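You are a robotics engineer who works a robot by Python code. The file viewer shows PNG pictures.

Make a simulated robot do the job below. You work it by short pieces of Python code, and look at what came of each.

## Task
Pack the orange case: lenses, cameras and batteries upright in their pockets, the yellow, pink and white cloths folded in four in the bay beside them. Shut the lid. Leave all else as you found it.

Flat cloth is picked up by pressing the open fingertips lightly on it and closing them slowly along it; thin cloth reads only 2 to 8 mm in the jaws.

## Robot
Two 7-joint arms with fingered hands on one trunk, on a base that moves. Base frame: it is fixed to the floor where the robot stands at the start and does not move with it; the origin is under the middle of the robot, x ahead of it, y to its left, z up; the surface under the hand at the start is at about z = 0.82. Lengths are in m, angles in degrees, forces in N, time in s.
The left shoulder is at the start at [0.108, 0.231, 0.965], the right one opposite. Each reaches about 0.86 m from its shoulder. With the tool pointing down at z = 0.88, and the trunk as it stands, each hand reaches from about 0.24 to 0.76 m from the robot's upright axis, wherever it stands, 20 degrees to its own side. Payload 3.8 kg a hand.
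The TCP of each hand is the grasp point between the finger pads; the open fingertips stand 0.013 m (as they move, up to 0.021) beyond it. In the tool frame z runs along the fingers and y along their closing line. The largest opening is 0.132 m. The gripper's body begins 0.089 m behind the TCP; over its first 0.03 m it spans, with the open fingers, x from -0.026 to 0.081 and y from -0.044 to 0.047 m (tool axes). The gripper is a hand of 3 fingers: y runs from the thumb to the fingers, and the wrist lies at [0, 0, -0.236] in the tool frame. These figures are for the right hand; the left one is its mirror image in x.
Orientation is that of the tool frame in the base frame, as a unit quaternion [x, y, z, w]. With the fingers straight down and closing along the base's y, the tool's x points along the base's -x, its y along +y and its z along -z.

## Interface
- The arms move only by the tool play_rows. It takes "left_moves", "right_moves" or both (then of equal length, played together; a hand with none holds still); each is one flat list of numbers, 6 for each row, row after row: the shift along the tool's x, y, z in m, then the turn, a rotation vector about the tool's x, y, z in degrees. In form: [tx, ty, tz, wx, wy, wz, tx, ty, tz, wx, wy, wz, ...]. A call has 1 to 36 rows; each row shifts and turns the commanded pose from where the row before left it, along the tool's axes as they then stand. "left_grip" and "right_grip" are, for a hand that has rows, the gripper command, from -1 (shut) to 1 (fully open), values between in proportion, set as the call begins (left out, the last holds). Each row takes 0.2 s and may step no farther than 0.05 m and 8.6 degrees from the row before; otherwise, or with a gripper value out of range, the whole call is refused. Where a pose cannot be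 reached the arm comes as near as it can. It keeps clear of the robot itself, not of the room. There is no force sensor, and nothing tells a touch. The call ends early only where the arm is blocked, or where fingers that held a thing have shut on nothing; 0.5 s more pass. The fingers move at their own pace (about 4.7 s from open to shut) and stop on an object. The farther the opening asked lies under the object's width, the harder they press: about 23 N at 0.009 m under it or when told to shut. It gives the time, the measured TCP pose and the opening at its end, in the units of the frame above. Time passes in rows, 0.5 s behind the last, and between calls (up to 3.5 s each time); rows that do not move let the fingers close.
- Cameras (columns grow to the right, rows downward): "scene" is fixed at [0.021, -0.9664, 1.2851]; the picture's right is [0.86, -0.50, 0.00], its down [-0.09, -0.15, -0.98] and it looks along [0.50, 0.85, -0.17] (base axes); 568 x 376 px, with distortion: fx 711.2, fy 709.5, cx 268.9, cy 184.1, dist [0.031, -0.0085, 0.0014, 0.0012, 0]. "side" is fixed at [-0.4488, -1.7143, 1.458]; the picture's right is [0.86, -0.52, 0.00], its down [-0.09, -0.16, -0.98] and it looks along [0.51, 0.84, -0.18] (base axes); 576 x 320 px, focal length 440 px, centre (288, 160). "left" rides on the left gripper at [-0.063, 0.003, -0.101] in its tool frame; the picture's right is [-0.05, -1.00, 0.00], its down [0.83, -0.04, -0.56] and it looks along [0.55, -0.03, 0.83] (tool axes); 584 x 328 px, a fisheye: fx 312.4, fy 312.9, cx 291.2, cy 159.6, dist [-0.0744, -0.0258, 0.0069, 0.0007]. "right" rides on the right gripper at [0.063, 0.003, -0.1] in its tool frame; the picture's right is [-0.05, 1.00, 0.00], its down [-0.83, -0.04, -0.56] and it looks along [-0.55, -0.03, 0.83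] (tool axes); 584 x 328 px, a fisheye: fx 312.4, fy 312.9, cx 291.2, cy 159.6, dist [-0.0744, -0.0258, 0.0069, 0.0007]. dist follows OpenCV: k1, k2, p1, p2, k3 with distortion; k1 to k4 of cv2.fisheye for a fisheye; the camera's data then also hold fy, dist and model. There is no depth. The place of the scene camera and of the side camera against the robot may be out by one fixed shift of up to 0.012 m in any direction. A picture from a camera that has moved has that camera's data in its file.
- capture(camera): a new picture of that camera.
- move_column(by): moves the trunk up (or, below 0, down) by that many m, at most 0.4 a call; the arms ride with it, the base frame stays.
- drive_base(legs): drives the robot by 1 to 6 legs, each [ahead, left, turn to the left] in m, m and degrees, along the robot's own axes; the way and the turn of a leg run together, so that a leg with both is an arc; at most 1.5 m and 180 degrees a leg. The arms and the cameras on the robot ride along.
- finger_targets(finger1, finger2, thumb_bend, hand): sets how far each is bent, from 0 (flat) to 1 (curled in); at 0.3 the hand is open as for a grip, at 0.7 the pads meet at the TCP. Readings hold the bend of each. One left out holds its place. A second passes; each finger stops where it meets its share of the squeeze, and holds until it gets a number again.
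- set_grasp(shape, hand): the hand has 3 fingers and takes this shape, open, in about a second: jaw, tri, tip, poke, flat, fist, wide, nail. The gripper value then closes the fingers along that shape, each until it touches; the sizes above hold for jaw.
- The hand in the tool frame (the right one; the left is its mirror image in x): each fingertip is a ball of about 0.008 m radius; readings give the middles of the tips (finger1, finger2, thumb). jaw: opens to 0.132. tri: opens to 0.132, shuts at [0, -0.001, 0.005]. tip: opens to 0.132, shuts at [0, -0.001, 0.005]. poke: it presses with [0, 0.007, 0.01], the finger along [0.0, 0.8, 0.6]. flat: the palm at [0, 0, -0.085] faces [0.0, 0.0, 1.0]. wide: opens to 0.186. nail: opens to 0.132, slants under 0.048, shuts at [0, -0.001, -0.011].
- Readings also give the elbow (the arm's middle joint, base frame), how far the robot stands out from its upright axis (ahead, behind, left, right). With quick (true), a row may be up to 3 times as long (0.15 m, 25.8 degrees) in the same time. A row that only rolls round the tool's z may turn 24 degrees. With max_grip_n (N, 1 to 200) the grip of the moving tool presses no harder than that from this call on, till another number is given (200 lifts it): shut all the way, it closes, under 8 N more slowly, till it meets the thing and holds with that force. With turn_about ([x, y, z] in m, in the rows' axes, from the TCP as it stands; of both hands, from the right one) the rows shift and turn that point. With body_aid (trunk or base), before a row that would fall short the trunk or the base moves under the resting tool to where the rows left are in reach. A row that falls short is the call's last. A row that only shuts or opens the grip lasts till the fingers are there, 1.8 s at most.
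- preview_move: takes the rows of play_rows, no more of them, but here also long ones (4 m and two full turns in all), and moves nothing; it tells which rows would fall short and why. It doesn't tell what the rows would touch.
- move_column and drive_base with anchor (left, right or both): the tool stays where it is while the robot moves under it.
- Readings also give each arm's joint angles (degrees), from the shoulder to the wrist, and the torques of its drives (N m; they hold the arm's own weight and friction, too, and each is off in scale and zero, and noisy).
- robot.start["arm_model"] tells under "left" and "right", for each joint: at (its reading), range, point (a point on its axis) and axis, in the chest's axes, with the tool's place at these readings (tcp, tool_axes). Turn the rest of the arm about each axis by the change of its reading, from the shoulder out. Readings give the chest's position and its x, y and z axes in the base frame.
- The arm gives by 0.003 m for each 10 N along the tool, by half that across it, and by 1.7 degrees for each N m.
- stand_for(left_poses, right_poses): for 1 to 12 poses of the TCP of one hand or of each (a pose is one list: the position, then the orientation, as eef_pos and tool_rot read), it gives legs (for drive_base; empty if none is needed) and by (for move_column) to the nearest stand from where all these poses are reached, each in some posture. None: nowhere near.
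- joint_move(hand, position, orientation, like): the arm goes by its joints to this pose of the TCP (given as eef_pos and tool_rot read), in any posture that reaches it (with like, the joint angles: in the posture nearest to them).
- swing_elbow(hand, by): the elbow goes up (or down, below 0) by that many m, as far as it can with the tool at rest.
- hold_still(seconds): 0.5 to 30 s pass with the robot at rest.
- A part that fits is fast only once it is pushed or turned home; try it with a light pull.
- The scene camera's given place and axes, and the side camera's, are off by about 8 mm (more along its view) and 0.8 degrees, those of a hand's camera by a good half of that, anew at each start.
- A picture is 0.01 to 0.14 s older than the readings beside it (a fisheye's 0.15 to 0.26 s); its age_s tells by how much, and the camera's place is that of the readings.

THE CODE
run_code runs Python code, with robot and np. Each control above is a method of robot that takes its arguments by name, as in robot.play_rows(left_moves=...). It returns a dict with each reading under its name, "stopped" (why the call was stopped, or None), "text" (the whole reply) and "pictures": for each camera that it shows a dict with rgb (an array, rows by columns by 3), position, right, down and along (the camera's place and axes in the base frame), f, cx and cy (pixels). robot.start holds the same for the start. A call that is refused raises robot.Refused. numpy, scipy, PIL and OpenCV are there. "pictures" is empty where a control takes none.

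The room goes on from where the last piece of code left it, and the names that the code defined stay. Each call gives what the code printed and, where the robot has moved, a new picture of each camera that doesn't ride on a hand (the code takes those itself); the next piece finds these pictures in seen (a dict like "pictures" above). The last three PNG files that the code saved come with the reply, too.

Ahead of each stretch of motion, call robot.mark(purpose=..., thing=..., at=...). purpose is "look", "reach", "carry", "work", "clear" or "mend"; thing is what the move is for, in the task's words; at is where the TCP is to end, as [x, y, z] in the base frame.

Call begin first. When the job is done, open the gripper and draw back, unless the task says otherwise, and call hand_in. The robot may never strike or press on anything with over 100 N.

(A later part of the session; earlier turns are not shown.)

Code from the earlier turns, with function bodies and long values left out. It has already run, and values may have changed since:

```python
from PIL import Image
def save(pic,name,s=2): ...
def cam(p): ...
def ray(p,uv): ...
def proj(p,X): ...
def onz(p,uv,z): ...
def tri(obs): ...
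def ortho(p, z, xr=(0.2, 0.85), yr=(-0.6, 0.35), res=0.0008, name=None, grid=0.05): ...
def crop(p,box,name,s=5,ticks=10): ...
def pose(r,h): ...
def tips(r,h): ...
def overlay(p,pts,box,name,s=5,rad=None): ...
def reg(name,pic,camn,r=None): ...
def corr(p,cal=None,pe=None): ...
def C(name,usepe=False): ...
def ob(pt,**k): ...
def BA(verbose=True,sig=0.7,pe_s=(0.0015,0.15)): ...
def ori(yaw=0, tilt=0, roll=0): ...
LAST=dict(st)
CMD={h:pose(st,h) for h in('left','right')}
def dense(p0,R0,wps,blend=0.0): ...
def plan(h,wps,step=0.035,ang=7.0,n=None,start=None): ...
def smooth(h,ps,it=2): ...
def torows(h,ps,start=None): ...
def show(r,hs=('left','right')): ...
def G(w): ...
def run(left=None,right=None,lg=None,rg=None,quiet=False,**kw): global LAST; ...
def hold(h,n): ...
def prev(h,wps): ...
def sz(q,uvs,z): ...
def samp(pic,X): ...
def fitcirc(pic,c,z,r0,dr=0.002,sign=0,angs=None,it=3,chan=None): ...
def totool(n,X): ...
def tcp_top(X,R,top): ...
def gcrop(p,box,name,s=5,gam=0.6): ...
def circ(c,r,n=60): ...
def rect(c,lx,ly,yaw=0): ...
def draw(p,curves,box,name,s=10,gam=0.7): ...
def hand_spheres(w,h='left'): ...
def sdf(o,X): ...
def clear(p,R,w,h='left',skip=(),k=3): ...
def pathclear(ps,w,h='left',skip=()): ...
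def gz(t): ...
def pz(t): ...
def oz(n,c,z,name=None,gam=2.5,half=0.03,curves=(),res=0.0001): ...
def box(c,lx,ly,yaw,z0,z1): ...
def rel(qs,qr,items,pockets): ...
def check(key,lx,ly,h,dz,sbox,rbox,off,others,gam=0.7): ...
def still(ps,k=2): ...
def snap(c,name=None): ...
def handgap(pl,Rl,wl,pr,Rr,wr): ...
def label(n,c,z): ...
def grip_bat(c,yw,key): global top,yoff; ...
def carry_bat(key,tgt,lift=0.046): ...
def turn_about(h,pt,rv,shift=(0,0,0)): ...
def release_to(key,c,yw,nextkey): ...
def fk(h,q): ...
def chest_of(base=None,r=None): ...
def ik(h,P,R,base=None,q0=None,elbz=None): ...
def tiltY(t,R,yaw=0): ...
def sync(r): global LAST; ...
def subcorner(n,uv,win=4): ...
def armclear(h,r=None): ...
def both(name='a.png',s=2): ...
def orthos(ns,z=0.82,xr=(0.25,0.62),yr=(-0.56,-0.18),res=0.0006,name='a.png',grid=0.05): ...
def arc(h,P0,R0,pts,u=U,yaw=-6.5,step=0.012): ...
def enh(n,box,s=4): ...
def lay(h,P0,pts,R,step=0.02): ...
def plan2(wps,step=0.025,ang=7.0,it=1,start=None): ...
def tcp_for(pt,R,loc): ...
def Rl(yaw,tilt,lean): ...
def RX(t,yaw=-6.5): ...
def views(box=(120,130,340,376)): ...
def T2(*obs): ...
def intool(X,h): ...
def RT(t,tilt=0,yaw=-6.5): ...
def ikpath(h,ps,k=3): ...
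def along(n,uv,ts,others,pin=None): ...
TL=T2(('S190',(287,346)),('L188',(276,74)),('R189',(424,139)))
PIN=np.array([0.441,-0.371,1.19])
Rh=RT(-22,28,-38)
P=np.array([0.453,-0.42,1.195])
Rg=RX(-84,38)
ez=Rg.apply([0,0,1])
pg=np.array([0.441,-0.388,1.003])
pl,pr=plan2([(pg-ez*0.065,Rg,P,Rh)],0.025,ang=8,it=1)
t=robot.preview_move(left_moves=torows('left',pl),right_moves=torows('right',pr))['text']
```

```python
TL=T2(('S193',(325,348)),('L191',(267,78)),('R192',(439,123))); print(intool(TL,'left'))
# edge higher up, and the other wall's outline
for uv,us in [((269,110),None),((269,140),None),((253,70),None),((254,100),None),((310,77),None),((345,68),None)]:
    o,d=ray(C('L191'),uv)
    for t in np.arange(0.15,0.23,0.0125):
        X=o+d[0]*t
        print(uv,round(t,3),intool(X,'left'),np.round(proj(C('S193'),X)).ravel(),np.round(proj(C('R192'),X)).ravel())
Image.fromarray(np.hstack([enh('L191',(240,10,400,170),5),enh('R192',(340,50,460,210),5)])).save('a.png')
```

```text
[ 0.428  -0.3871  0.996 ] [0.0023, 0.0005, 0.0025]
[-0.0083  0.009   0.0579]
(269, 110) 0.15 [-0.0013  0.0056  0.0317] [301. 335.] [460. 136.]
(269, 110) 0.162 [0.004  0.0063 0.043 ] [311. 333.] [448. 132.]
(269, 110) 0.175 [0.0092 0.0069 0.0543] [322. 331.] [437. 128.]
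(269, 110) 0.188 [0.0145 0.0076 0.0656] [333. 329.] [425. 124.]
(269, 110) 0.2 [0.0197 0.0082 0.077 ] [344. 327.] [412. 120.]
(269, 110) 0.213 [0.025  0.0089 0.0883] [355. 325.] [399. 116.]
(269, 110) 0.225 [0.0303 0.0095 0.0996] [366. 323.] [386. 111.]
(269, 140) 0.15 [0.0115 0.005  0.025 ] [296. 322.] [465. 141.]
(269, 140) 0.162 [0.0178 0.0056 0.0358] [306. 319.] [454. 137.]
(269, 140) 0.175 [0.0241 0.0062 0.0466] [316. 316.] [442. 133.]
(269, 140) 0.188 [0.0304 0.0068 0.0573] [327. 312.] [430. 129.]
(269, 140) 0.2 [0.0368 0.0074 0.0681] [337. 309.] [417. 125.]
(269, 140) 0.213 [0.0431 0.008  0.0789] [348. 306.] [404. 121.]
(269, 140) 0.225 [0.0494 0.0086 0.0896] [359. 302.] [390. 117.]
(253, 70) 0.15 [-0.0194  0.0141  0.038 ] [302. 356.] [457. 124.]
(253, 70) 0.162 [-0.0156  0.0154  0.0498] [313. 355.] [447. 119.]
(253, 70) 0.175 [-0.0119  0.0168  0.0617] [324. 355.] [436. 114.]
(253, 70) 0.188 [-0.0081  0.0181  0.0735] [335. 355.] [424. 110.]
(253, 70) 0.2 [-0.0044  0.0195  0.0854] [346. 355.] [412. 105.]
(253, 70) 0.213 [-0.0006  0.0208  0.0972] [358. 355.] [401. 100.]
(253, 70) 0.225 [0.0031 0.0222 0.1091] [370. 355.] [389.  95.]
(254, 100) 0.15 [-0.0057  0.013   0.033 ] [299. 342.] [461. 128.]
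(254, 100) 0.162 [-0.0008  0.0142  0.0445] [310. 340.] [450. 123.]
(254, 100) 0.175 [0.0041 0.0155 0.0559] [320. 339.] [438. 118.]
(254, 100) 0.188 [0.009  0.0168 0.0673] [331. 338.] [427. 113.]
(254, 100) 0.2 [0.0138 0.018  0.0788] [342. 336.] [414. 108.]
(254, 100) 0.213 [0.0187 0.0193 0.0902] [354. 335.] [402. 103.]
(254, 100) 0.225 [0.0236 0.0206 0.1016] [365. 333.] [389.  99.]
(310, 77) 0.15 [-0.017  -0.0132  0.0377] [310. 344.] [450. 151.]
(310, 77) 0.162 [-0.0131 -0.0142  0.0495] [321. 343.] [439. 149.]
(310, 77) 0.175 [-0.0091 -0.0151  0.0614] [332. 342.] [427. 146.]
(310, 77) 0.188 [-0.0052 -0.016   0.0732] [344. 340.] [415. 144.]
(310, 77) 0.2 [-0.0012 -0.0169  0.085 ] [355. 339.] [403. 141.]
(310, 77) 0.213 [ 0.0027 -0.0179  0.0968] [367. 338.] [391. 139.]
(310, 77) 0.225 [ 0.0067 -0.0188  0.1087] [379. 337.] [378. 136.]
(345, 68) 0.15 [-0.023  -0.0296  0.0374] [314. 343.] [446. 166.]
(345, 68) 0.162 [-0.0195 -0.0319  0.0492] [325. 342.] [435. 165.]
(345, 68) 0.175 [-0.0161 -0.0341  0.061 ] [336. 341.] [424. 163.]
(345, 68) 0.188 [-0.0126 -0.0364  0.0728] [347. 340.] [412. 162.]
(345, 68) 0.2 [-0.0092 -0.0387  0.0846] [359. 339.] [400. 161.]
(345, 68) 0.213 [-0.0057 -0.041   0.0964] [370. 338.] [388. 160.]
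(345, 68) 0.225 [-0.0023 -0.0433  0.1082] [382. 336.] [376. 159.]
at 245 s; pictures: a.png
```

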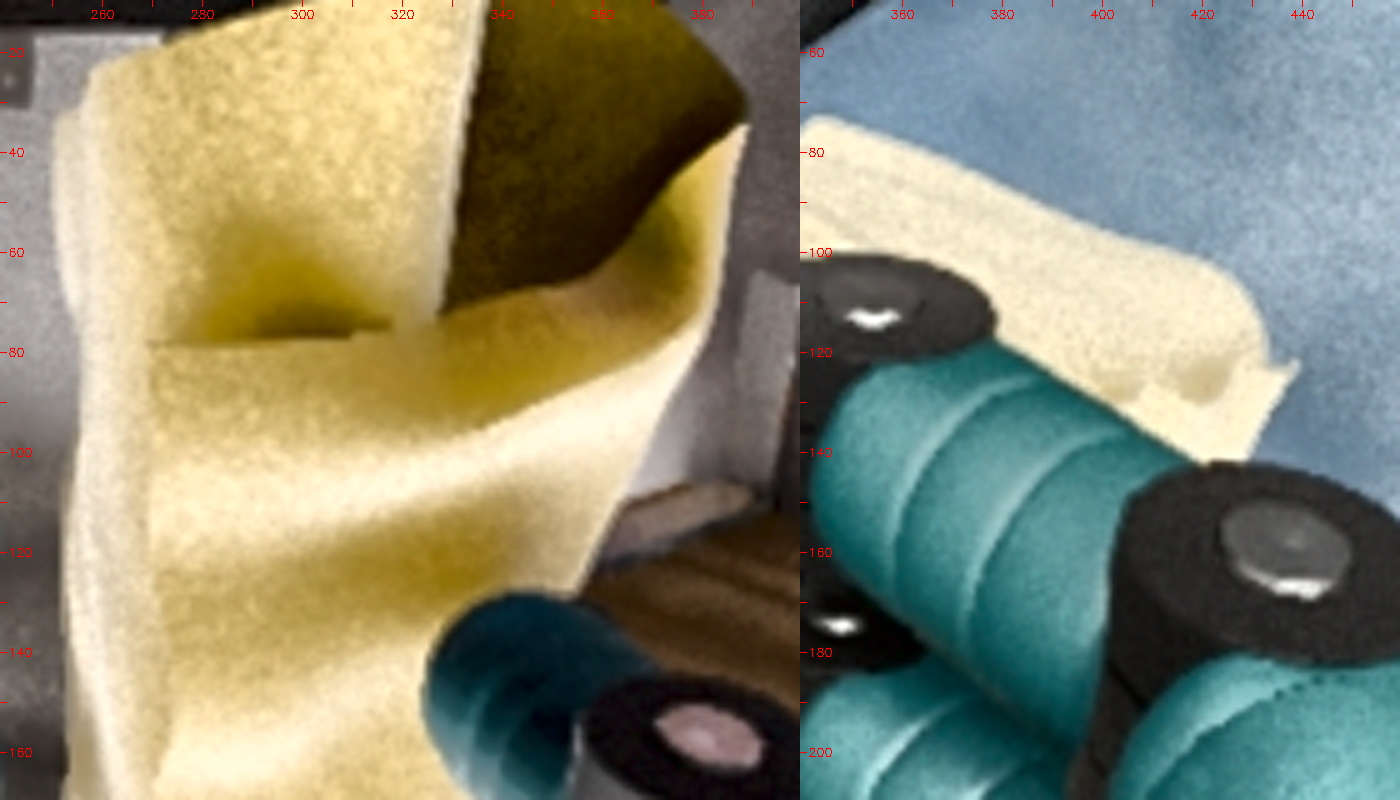

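```python
Rg=RX(-86,60); ez=Rg.apply([0,0,1]); ey=Rg.apply([0,1,0])
pg=TL+ez*0.014-ey*0.009+[0,0,0.013]; print(pg,ik('left',pg,Rg),ik('left',pg-ez*0.03,Rg))
pl=smooth('left',plan('left',[(pg-ez*0.035,Rg,0.015),(pg,Rg,0.01)],ang=6),1)
t=robot.preview_move(left_moves=torows('left',pl))['text'];print(len(pl),t)
if t.startswith('every'):
    r=run(left=still(pl,3),lg=G(0.027))
    nl,nr,s=views((230,100,450,376))
```

```text
[ 0.4446 -0.3863  1.0081] (array([ 82.,  34., -62., 128., -14., -83., -17.]), 0.0, array([0.323, 0.01 , 0.953])) (array([ 79.,  34., -61., 134., -16., -88., -20.]), 0.0, array([0.314, 0.014, 0.936]))
8 every row is in reach
left fingertips at the last pose, as now bent (base frame): [[0.435, -0.41, 0.996], [0.436, -0.411, 1.02], [0.46, -0.366, 1.008]]
left pos [ 0.4442 -0.3861  1.0081] err mm [-0.4  0.2  0. ] deg 0.2 w 0.0283 bend [0.62, 0.62, 0.61] elb [0.322, 0.011, 0.9521] q [82.2, 34.5, -61.8, 128.1, -14.0, -83.1, -16.7]
t 250.2 stopped None chest [-0.0431, -0.2561, 1.092] base [-0.0768, -0.2493, -7.8]
pic L194
pic R195
pic S196
at 250 s; pictures: scene, side, a.png, b.png
```

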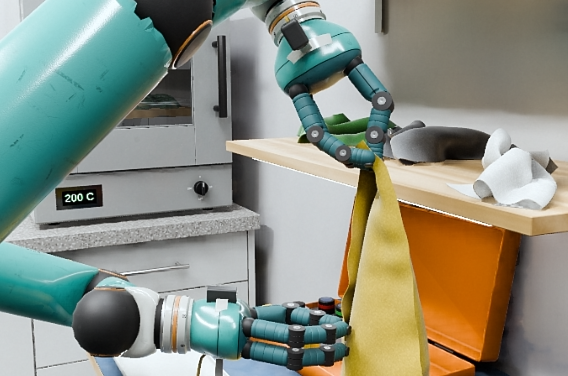

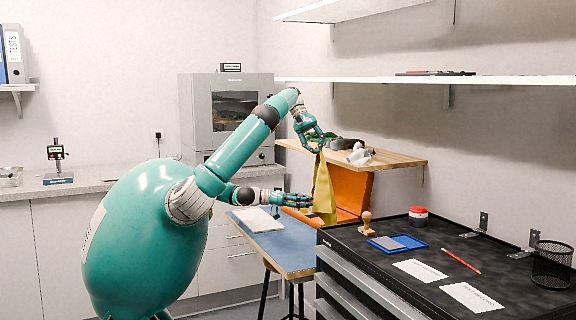

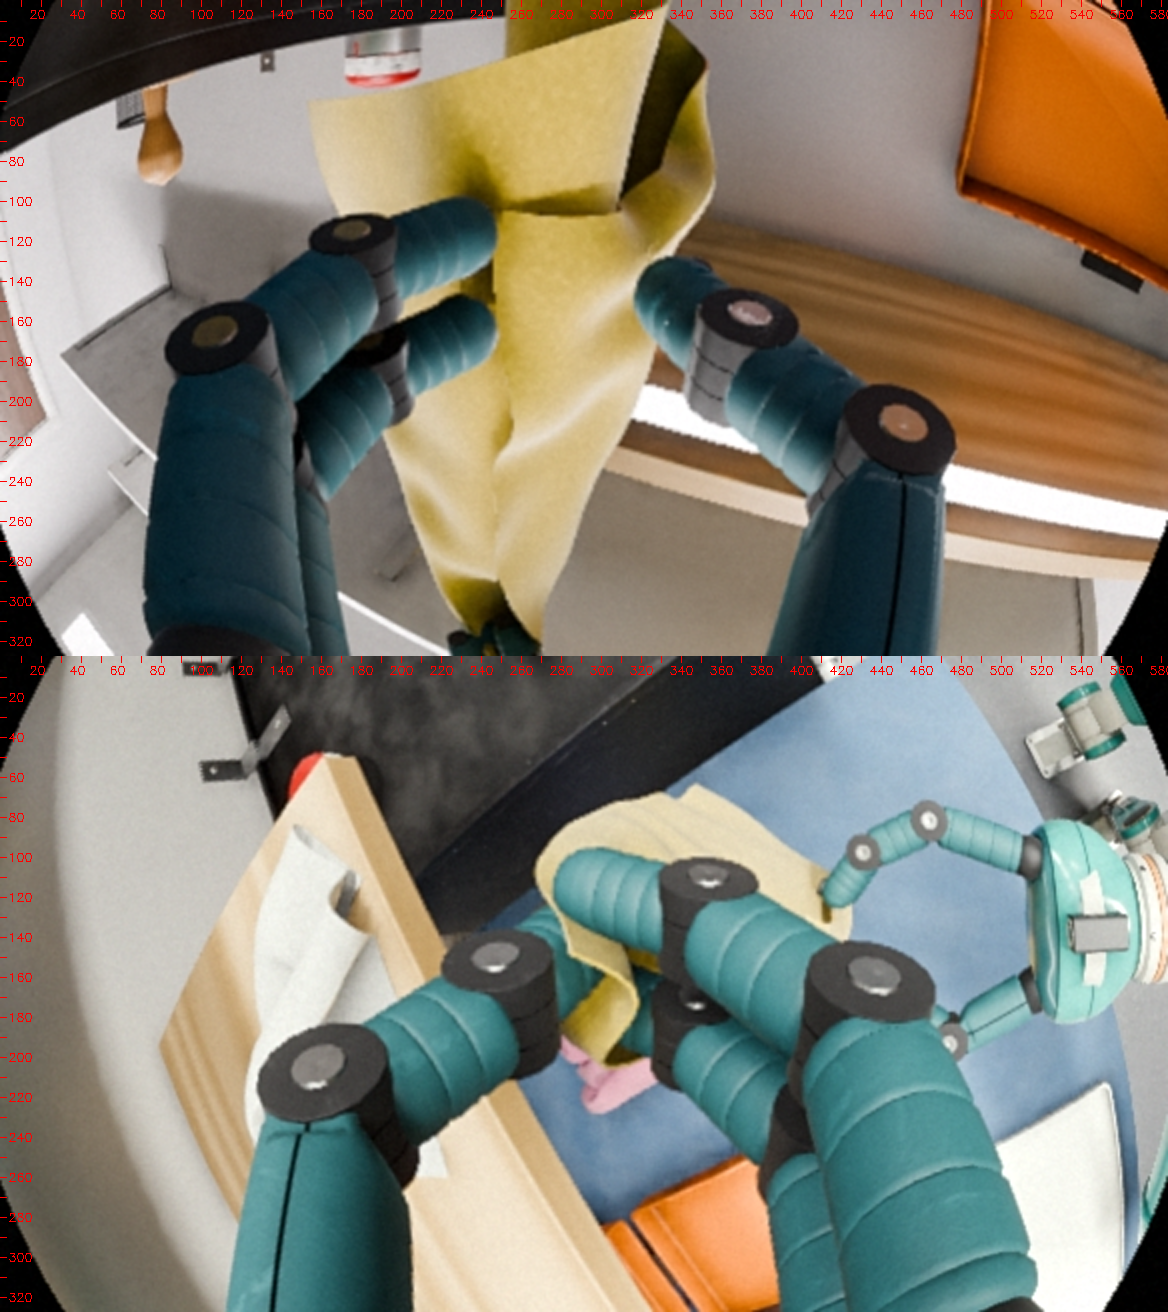

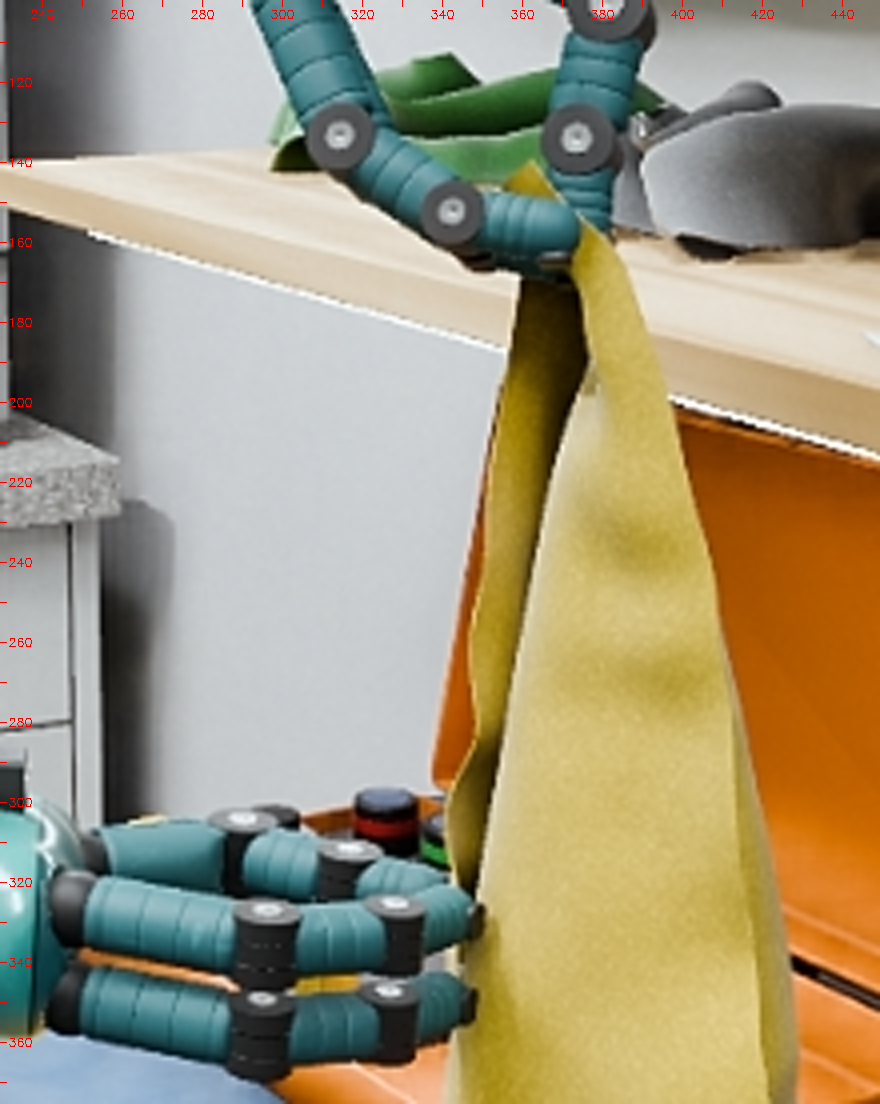

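```python
for uv in [(249,105),(247,135),(251,170),(255,205),(280,106),(308,106)]:
    o,d=ray(C('L194'),uv)
    for t in np.arange(0.105,0.155,0.008):
        X=o+d[0]*t
        print(uv,round(t,3),intool(X,'left'),np.round(proj(C('S196'),X)).ravel(),np.round(proj(C('R195'),X)).ravel())
tp=tips(LAST,'left'); print(np.round(proj(C('S196'),tp)),np.round(proj(C('R195'),tp)),np.round(proj(C('L194'),tp)))
Image.fromarray(np.hstack([enh('L194',(210,70,370,230),5),enh('R195',(380,70,460,150),10)])).save('a.png')
Image.fromarray(enh('S196',(310,280,380,376),10)).save('b.png')
```

```text
(249, 105) 0.105 [-0.022   0.0105 -0.0086] [326. 357.] [433. 122.]
(249, 105) 0.113 [-0.0187  0.0114 -0.0013] [334. 355.] [426. 122.]
(249, 105) 0.121 [-0.0155  0.0124  0.006 ] [341. 353.] [419. 122.]
(249, 105) 0.129 [-0.0123  0.0133  0.0132] [348. 351.] [411. 122.]
(249, 105) 0.137 [-0.009   0.0142  0.0205] [356. 348.] [403. 122.]
(249, 105) 0.145 [-0.0058  0.0152  0.0277] [363. 346.] [395. 122.]
(249, 105) 0.153 [-0.0026  0.0161  0.035 ] [371. 344.] [387. 122.]
(247, 135) 0.105 [-0.013   0.0107 -0.0131] [322. 349.] [437. 122.]
(247, 135) 0.113 [-0.0091  0.0117 -0.0062] [329. 346.] [429. 122.]
(247, 135) 0.121 [-0.0051  0.0126  0.0007] [337. 343.] [422. 122.]
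(247, 135) 0.129 [-0.0012  0.0136  0.0076] [344. 340.] [414. 122.]
(247, 135) 0.137 [0.0027 0.0145 0.0145] [351. 337.] [406. 122.]
(247, 135) 0.145 [0.0066 0.0155 0.0214] [358. 334.] [398. 122.]
(247, 135) 0.153 [0.0105 0.0164 0.0283] [365. 331.] [390. 122.]
(251, 170) 0.105 [-0.0031  0.0089 -0.0193] [317. 339.] [442. 125.]
(251, 170) 0.113 [ 0.0016  0.0097 -0.0128] [324. 335.] [435. 125.]
(251, 170) 0.121 [ 0.0063  0.0105 -0.0064] [330. 332.] [428. 125.]
(251, 170) 0.129 [0.011  0.0113 0.    ] [337. 328.] [420. 125.]
(251, 170) 0.137 [0.0156 0.0122 0.0065] [344. 324.] [412. 126.]
(251, 170) 0.145 [0.0203 0.013  0.0129] [350. 320.] [404. 126.]
(251, 170) 0.153 [0.025  0.0138 0.0194] [357. 317.] [396. 126.]
(255, 205) 0.105 [ 0.0061  0.0071 -0.0265] [311. 329.] [449. 127.]
(255, 205) 0.113 [ 0.0115  0.0078 -0.0206] [317. 325.] [442. 128.]
(255, 205) 0.121 [ 0.0168  0.0084 -0.0147] [323. 321.] [435. 128.]
(255, 205) 0.129 [ 0.0222  0.0091 -0.0089] [329. 316.] [428. 129.]
(255, 205) 0.137 [ 0.0276  0.0098 -0.003 ] [335. 312.] [420. 129.]
(255, 205) 0.145 [0.033  0.0104 0.0029] [341. 307.] [412. 130.]
(255, 205) 0.153 [0.0383 0.0111 0.0088] [347. 303.] [404. 130.]
(280, 106) 0.105 [-0.0217  0.0001 -0.0079] [326. 353.] [434. 133.]
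(280, 106) 0.113 [-0.0184  0.0002 -0.0006] [333. 351.] [427. 134.]
(280, 106) 0.121 [-0.0152  0.0004  0.0067] [340. 348.] [419. 134.]
(280, 106) 0.129 [-0.0119  0.0005  0.014 ] [347. 346.] [412. 135.]
(280, 106) 0.137 [-0.0087  0.0007  0.0213] [355. 343.] [404. 136.]
(280, 106) 0.145 [-0.0054  0.0008  0.0286] [362. 341.] [396. 137.]
(280, 106) 0.153 [-0.0022  0.0009  0.0359] [369. 338.] [388. 138.]
(308, 106) 0.105 [-0.0222 -0.0093 -0.008 ] [325. 350.] [435. 142.]
(308, 106) 0.113 [-0.019  -0.0098 -0.0007] [332. 347.] [428. 144.]
(308, 106) 0.121 [-0.0158 -0.0104  0.0066] [339. 345.] [421. 145.]
(308, 106) 0.129 [-0.0126 -0.011   0.0139] [346. 342.] [413. 147.]
(308, 106) 0.137 [-0.0093 -0.0116  0.0212] [353. 339.] [406. 148.]
(308, 106) 0.145 [-0.0061 -0.0121  0.0285] [360. 336.] [398. 150.]
(308, 106) 0.153 [-0.0029 -0.0127  0.0358] [367. 334.] [390. 152.]
[[341. 353.]
 [343. 331.]
 [336. 327.]] [[418. 113.]
 [413. 115.]
 [422. 161.]] [[227. 113.]
 [230. 164.]
 [336. 145.]]
at 250 s; pictures: a.png, b.png
```

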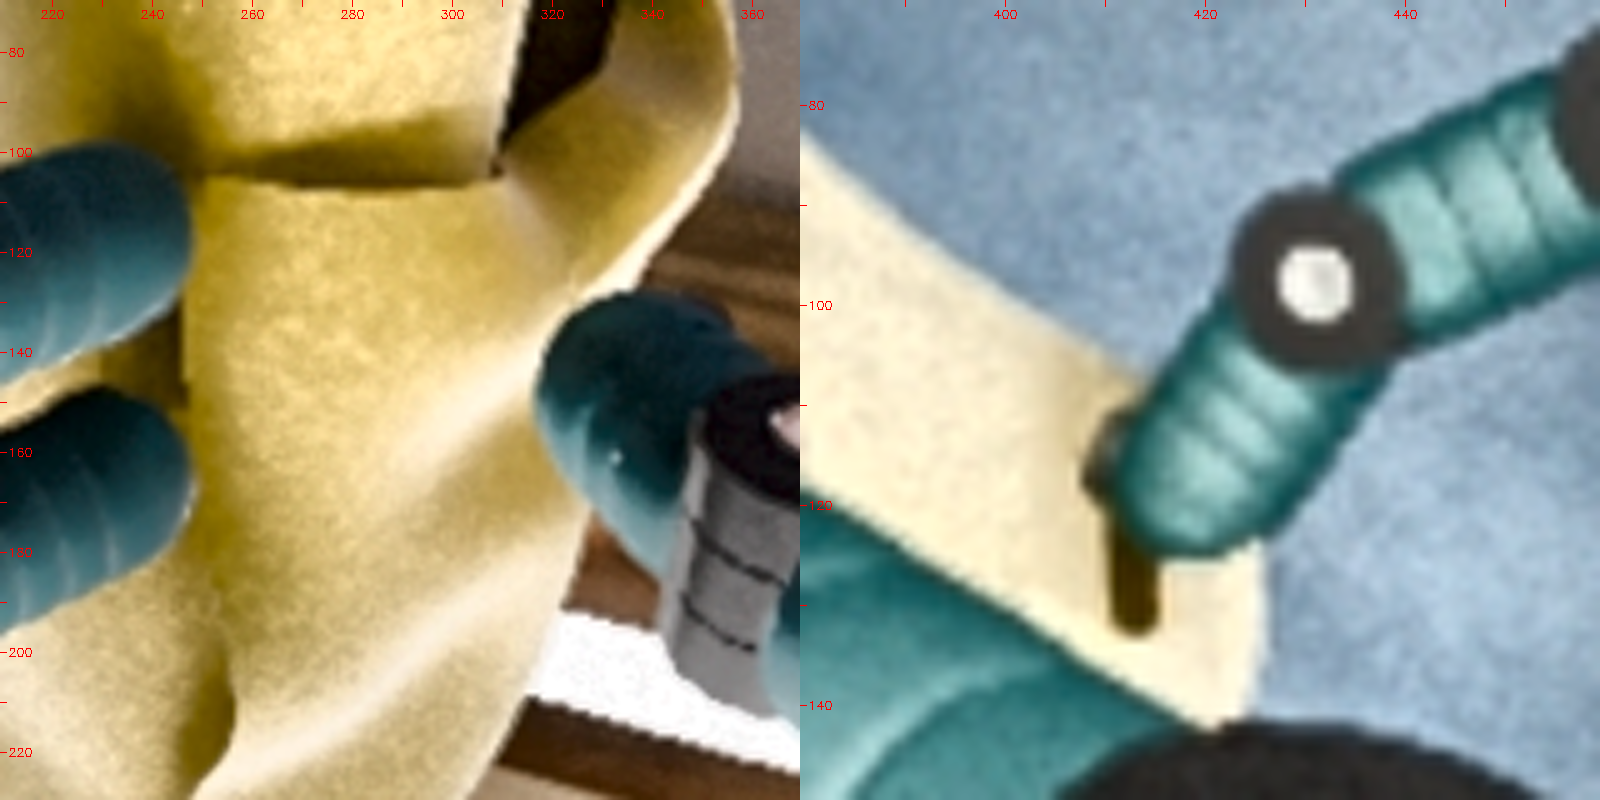

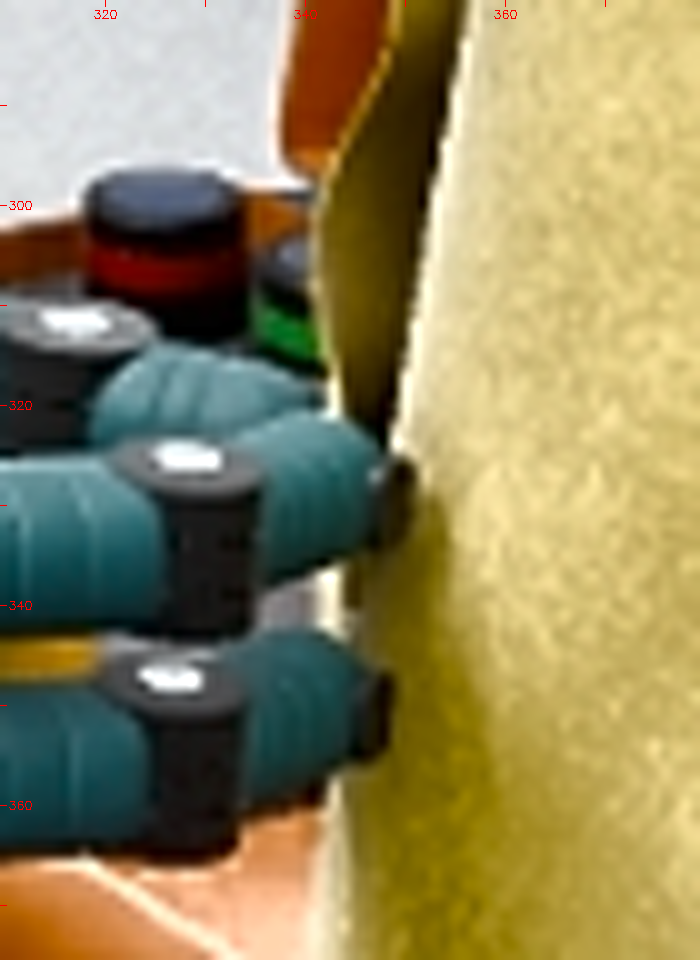

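```python
p,R=CMD['left']
pl=smooth('left',plan('left',[(p+R.apply([0,0.007,0.002]),R,0.01),(p+R.apply([0.002,0.019,0.032]),R,0.009)]),1)
print(pathclear(pl,0.03,'left'))
r=run(left=still(pl,4))
nl,nr,s=views((280,200,480,376))
```

```text
[('table', 105.7), ('chest', 120.5), ('shelf', 133.5), ('stamp', 198.6)]
left pos [ 0.4625 -0.4192  1.0082] err mm [-0.3 -0.4  0.4] deg 0.2 w 0.0283 bend [0.62, 0.62, 0.61] elb [0.326, -0.0181, 0.954] q [84.5, 30.0, -61.7, 120.2, -13.7, -80.1, -16.7]
t 252.3 stopped None chest [-0.0431, -0.2561, 1.092] base [-0.0768, -0.2493, -7.8]
pic L197
pic R198
pic S199
at 253 s; pictures: scene, side, a.png, b.png
```

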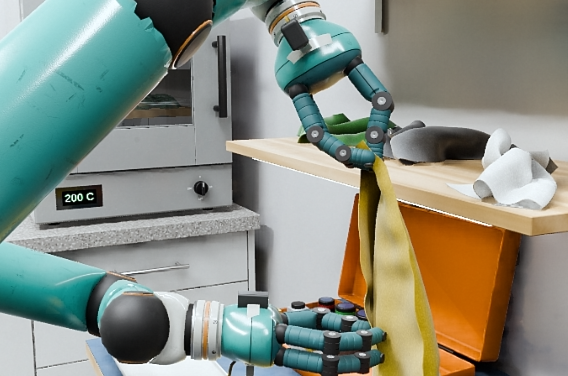

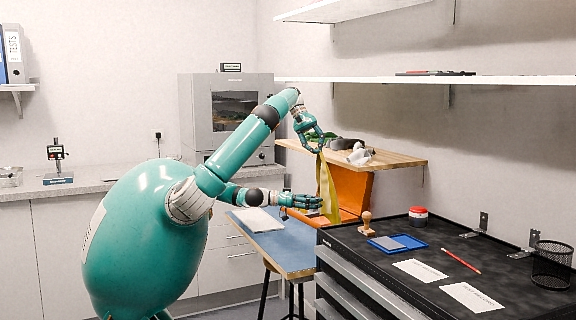

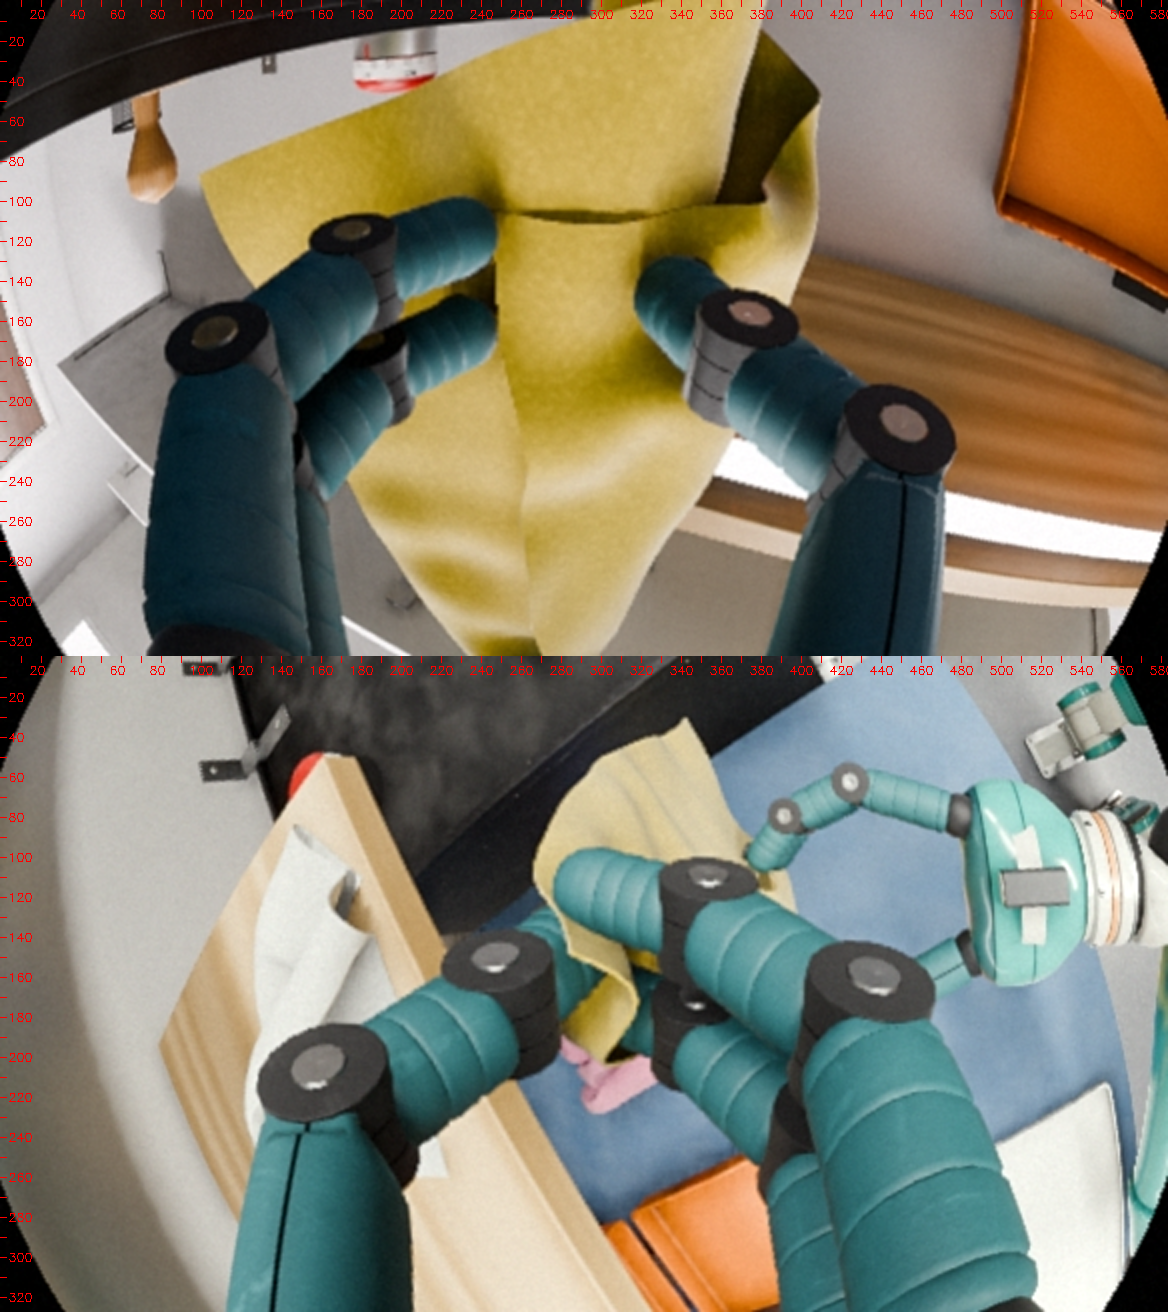

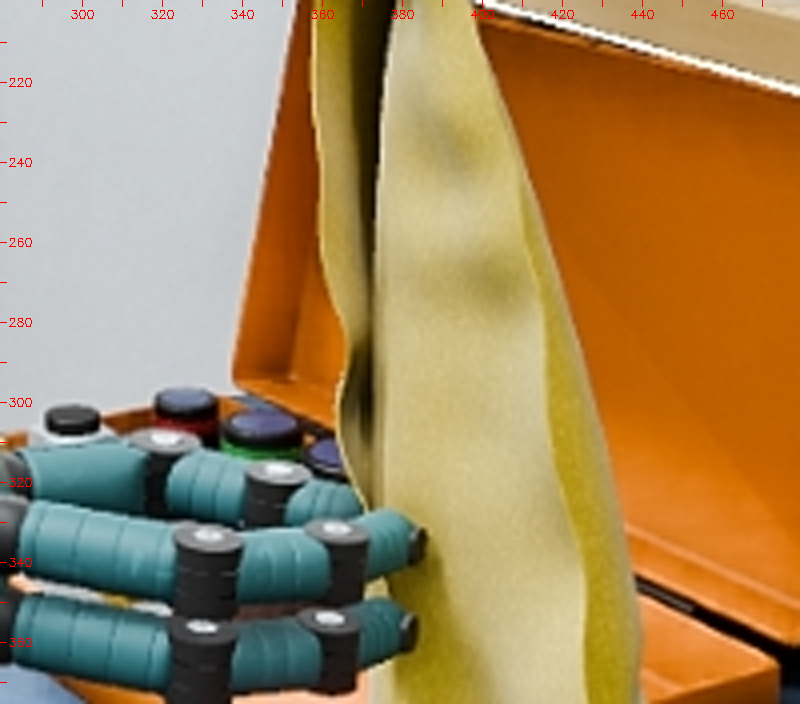

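```python
p,R=CMD['left']; R2=RX(-86,84)
pl=plan('left',[(p+R.apply([0,0.002,0.002]),R2)],ang=5)
t=robot.preview_move(left_moves=torows('left',pl))['text'];print(t,ik('left',*pl[-1]))
if t.startswith('every'):
    r=run(left=still(pl,4))
    nl,nr,s=views((280,200,480,376))
```

```text
every row is in reach
left fingertips at the last pose, as now bent (base frame): [[0.465, -0.443, 0.996], [0.466, -0.443, 1.02], [0.469, -0.399, 1.008]] (array([  88.,   12.,  -63.,  105.,  -26., -105.,  -18.]), 0.0, array([ 0.306, -0.119,  0.944]))
left pos [ 0.4627 -0.4215  1.0078] err mm [-0.9  0.   0.1] deg 0.4 w 0.0285 bend [0.62, 0.62, 0.61] elb [0.31, -0.117, 0.951] q [88.9, 12.7, -64.0, 105.6, -24.8, -105.7, -16.1]
t 255.7 stopped None chest [-0.0432, -0.2561, 1.0926] base [-0.0768, -0.2493, -7.8]
pic L200
pic R201
pic S202
at 256 s; pictures: scene, side, a.png, b.png
```

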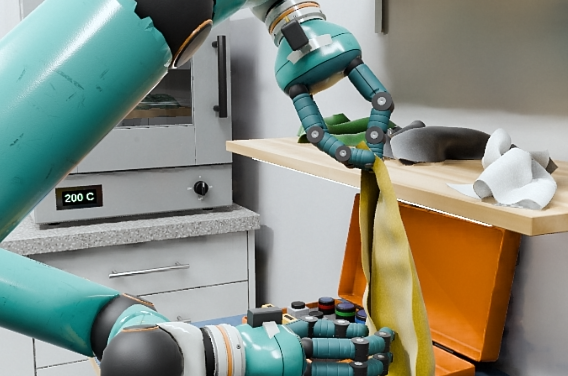

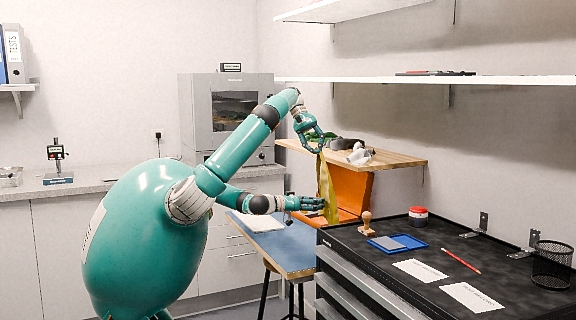

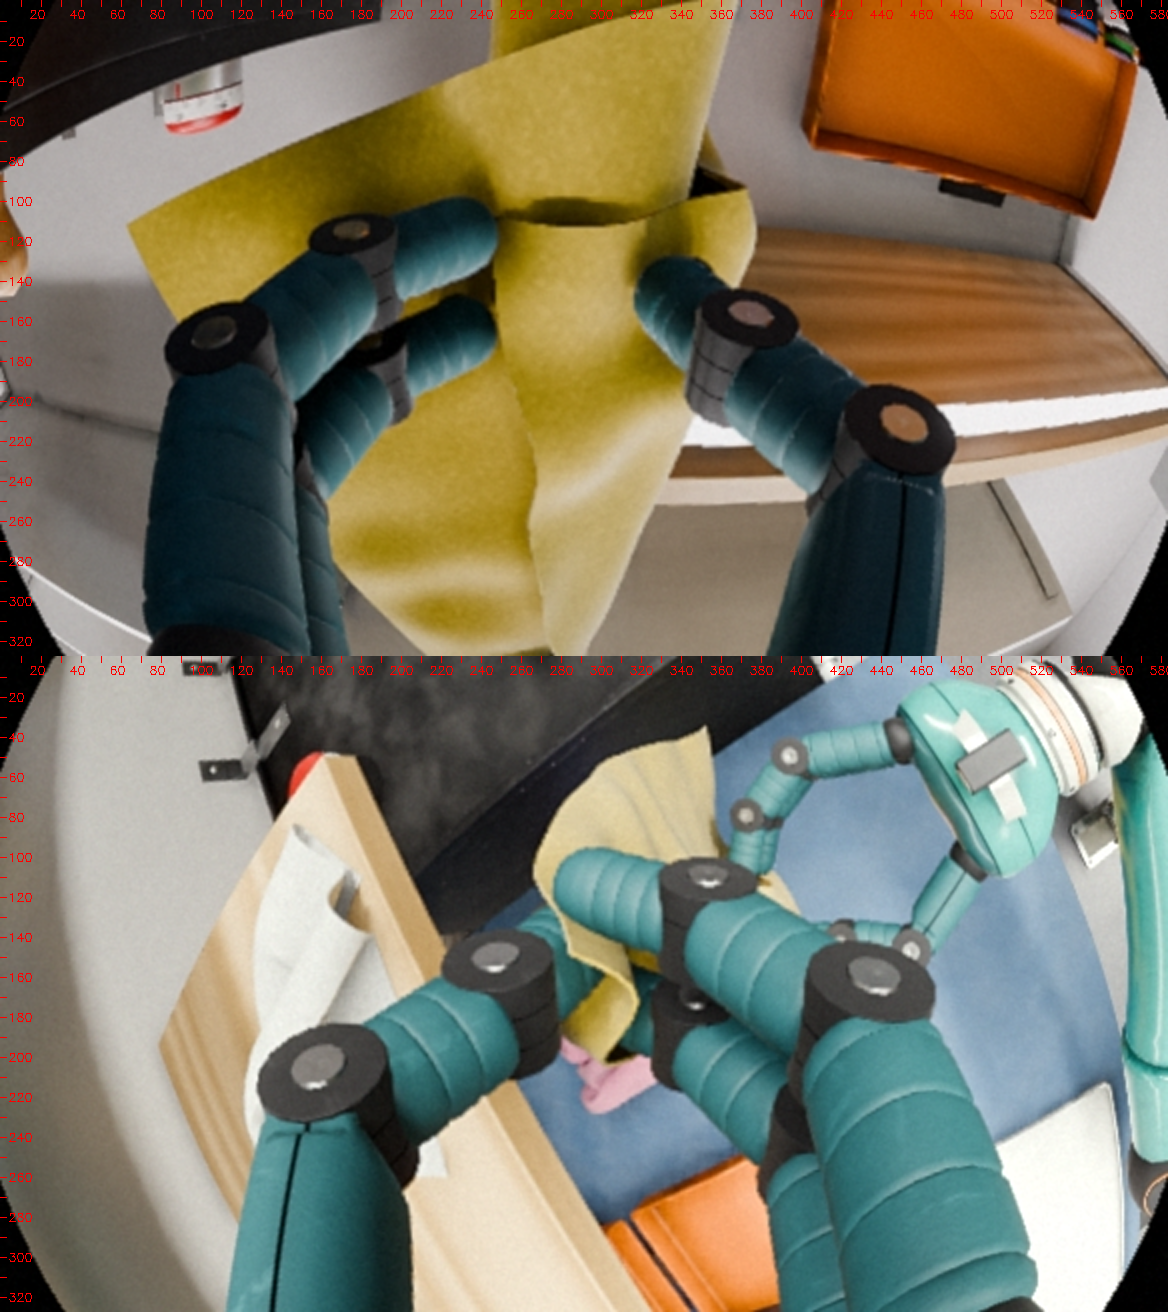

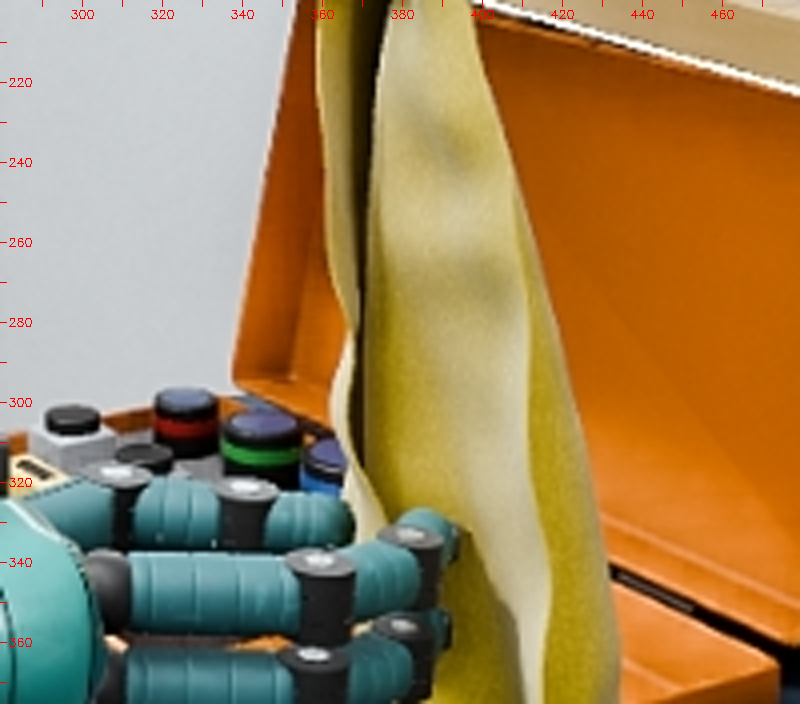

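```python
p,R=CMD['left']
pl=plan('left',[(p+R.apply([0,-0.003,0.012]),R)],n=5)
r=run(left=still(pl,3),lg=-1,max_grip_n=23)
print(r['left_fingertips'])
nl,nr,s=views((280,200,480,376))
```

```text
left pos [ 0.4752 -0.4197  1.0074] err mm [-0.6  0.1  0.6] deg 0.4 w 0.0 bend [0.71, 0.71, 0.7] elb [0.3121, -0.1119, 0.952] q [88.8, 13.7, -63.2, 104.5, -24.2, -103.7, -15.9]
t 257.8 stopped None chest [-0.0432, -0.2561, 1.0926] base [-0.0768, -0.2493, -7.8]
[[-0.0114, 0.0042, 0.0051], [0.0119, 0.0052, 0.0058], [0.0004, -0.0066, 0.004]]
pic L203
pic R204
pic S205
at 258 s; pictures: scene, side, a.png, b.png
```

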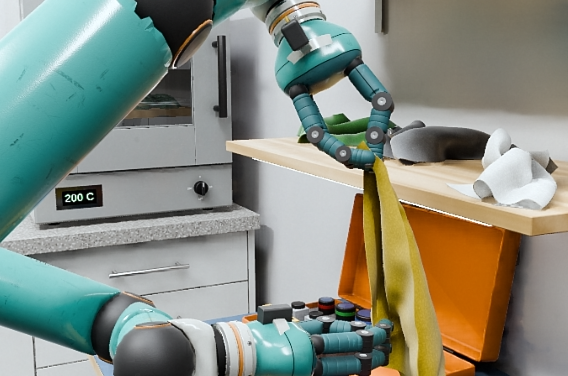

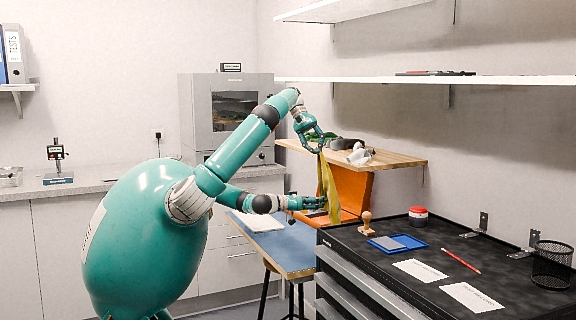

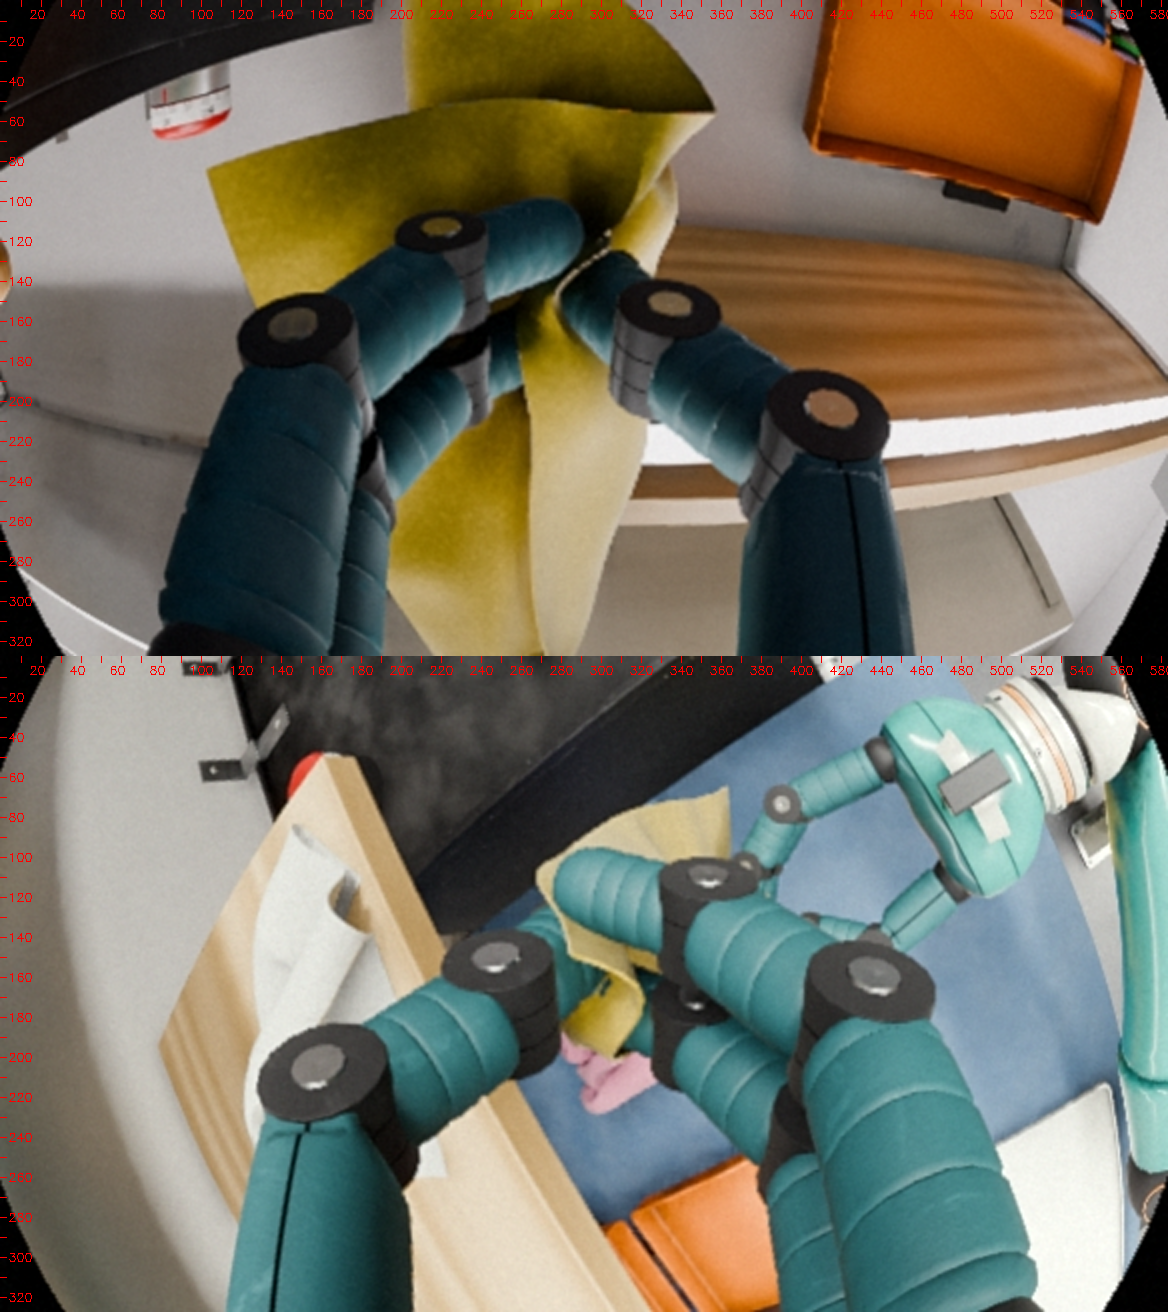

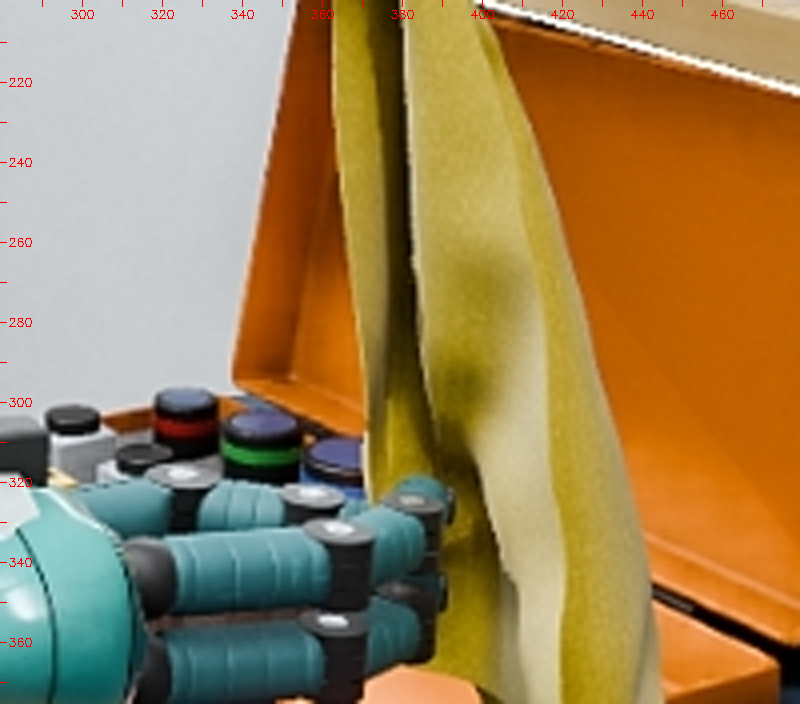

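```python
robot.mark(purpose='work',thing='yellow cloth',at=[0.335,-0.235,1.11])
wps=[((0.45,-0.34,1.055),RX(-72,50),(0.445,-0.45,1.185),RT(-15,20,-27)),
     ((0.41,-0.265,1.10),RX(-42,15),(0.39,-0.455,1.15),RT(-5,9,-14)),
     ((0.345,-0.237,1.11),RT(-8),(0.321,-0.447,1.11),RT(8))]
pl,pr=plan2(wps,0.03,ang=8.2,it=1)
print(len(pl),[round(float(np.linalg.norm(a[0]-b[0])),3) for a,b in zip(pl,pr)],min(handgap(a[0],a[1],0,b[0],b[1],0.0) for a,b in zip(pl,pr)))
print(pathclear(pl,0,'left'),pathclear(pr,0,'right'))
t=robot.preview_move(left_moves=torows('left',pl),right_moves=torows('right',pr))['text'];print(t)
if t.startswith('every'):
    r=run(left=still(pl,3),right=still(pr,3))
    nl,nr,s=views((100,130,400,376))
```

```text
16 [0.179, 0.171, 0.167, 0.167, 0.169, 0.17, 0.172, 0.175, 0.181, 0.188, 0.195, 0.199, 0.201, 0.204, 0.208, 0.211] 0.10402632521612781
[('shelf', 112.3), ('table', 119.9), ('chest', 130.5), ('tray', 204.4)] [('shelf', 89.8), ('upper', 114.7), ('chest', 175.0), ('stamp', 221.0)]
every row is in reach
left fingertips at the last pose, as now bent (base frame): [[0.342, -0.225, 1.104], [0.339, -0.249, 1.108], [0.351, -0.239, 1.106]]
right fingertips at the last pose, as now bent (base frame): [[0.319, -0.458, 1.105], [0.322, -0.435, 1.107], [0.326, -0.447, 1.107]]
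left pos [ 0.344  -0.2391  1.1119] err mm [-1.  -2.1  1.9] deg 0.2 w 0.0 bend [0.72, 0.71, 0.7] elb [0.331, 0.055, 1.2021] q [122.4, 55.2, -49.3, 102.8, 114.7, -108.6, -94.3]
right pos [ 0.3199 -0.4441  1.1112] err mm [-1.1  2.9  1.2] deg 0.6 w 0.0 bend [0.73, 0.73, 0.7] elb [0.136, -0.7081, 1.2851] q [148.1, 74.0, -88.9, 106.4, 129.1, -91.0, -117.1]
t 262.7 stopped None chest [-0.0435, -0.2562, 1.0931] base [-0.0768, -0.2493, -7.8]
pic L206
pic R207
pic S208
at 263 s; pictures: scene, side, a.png, b.png
```

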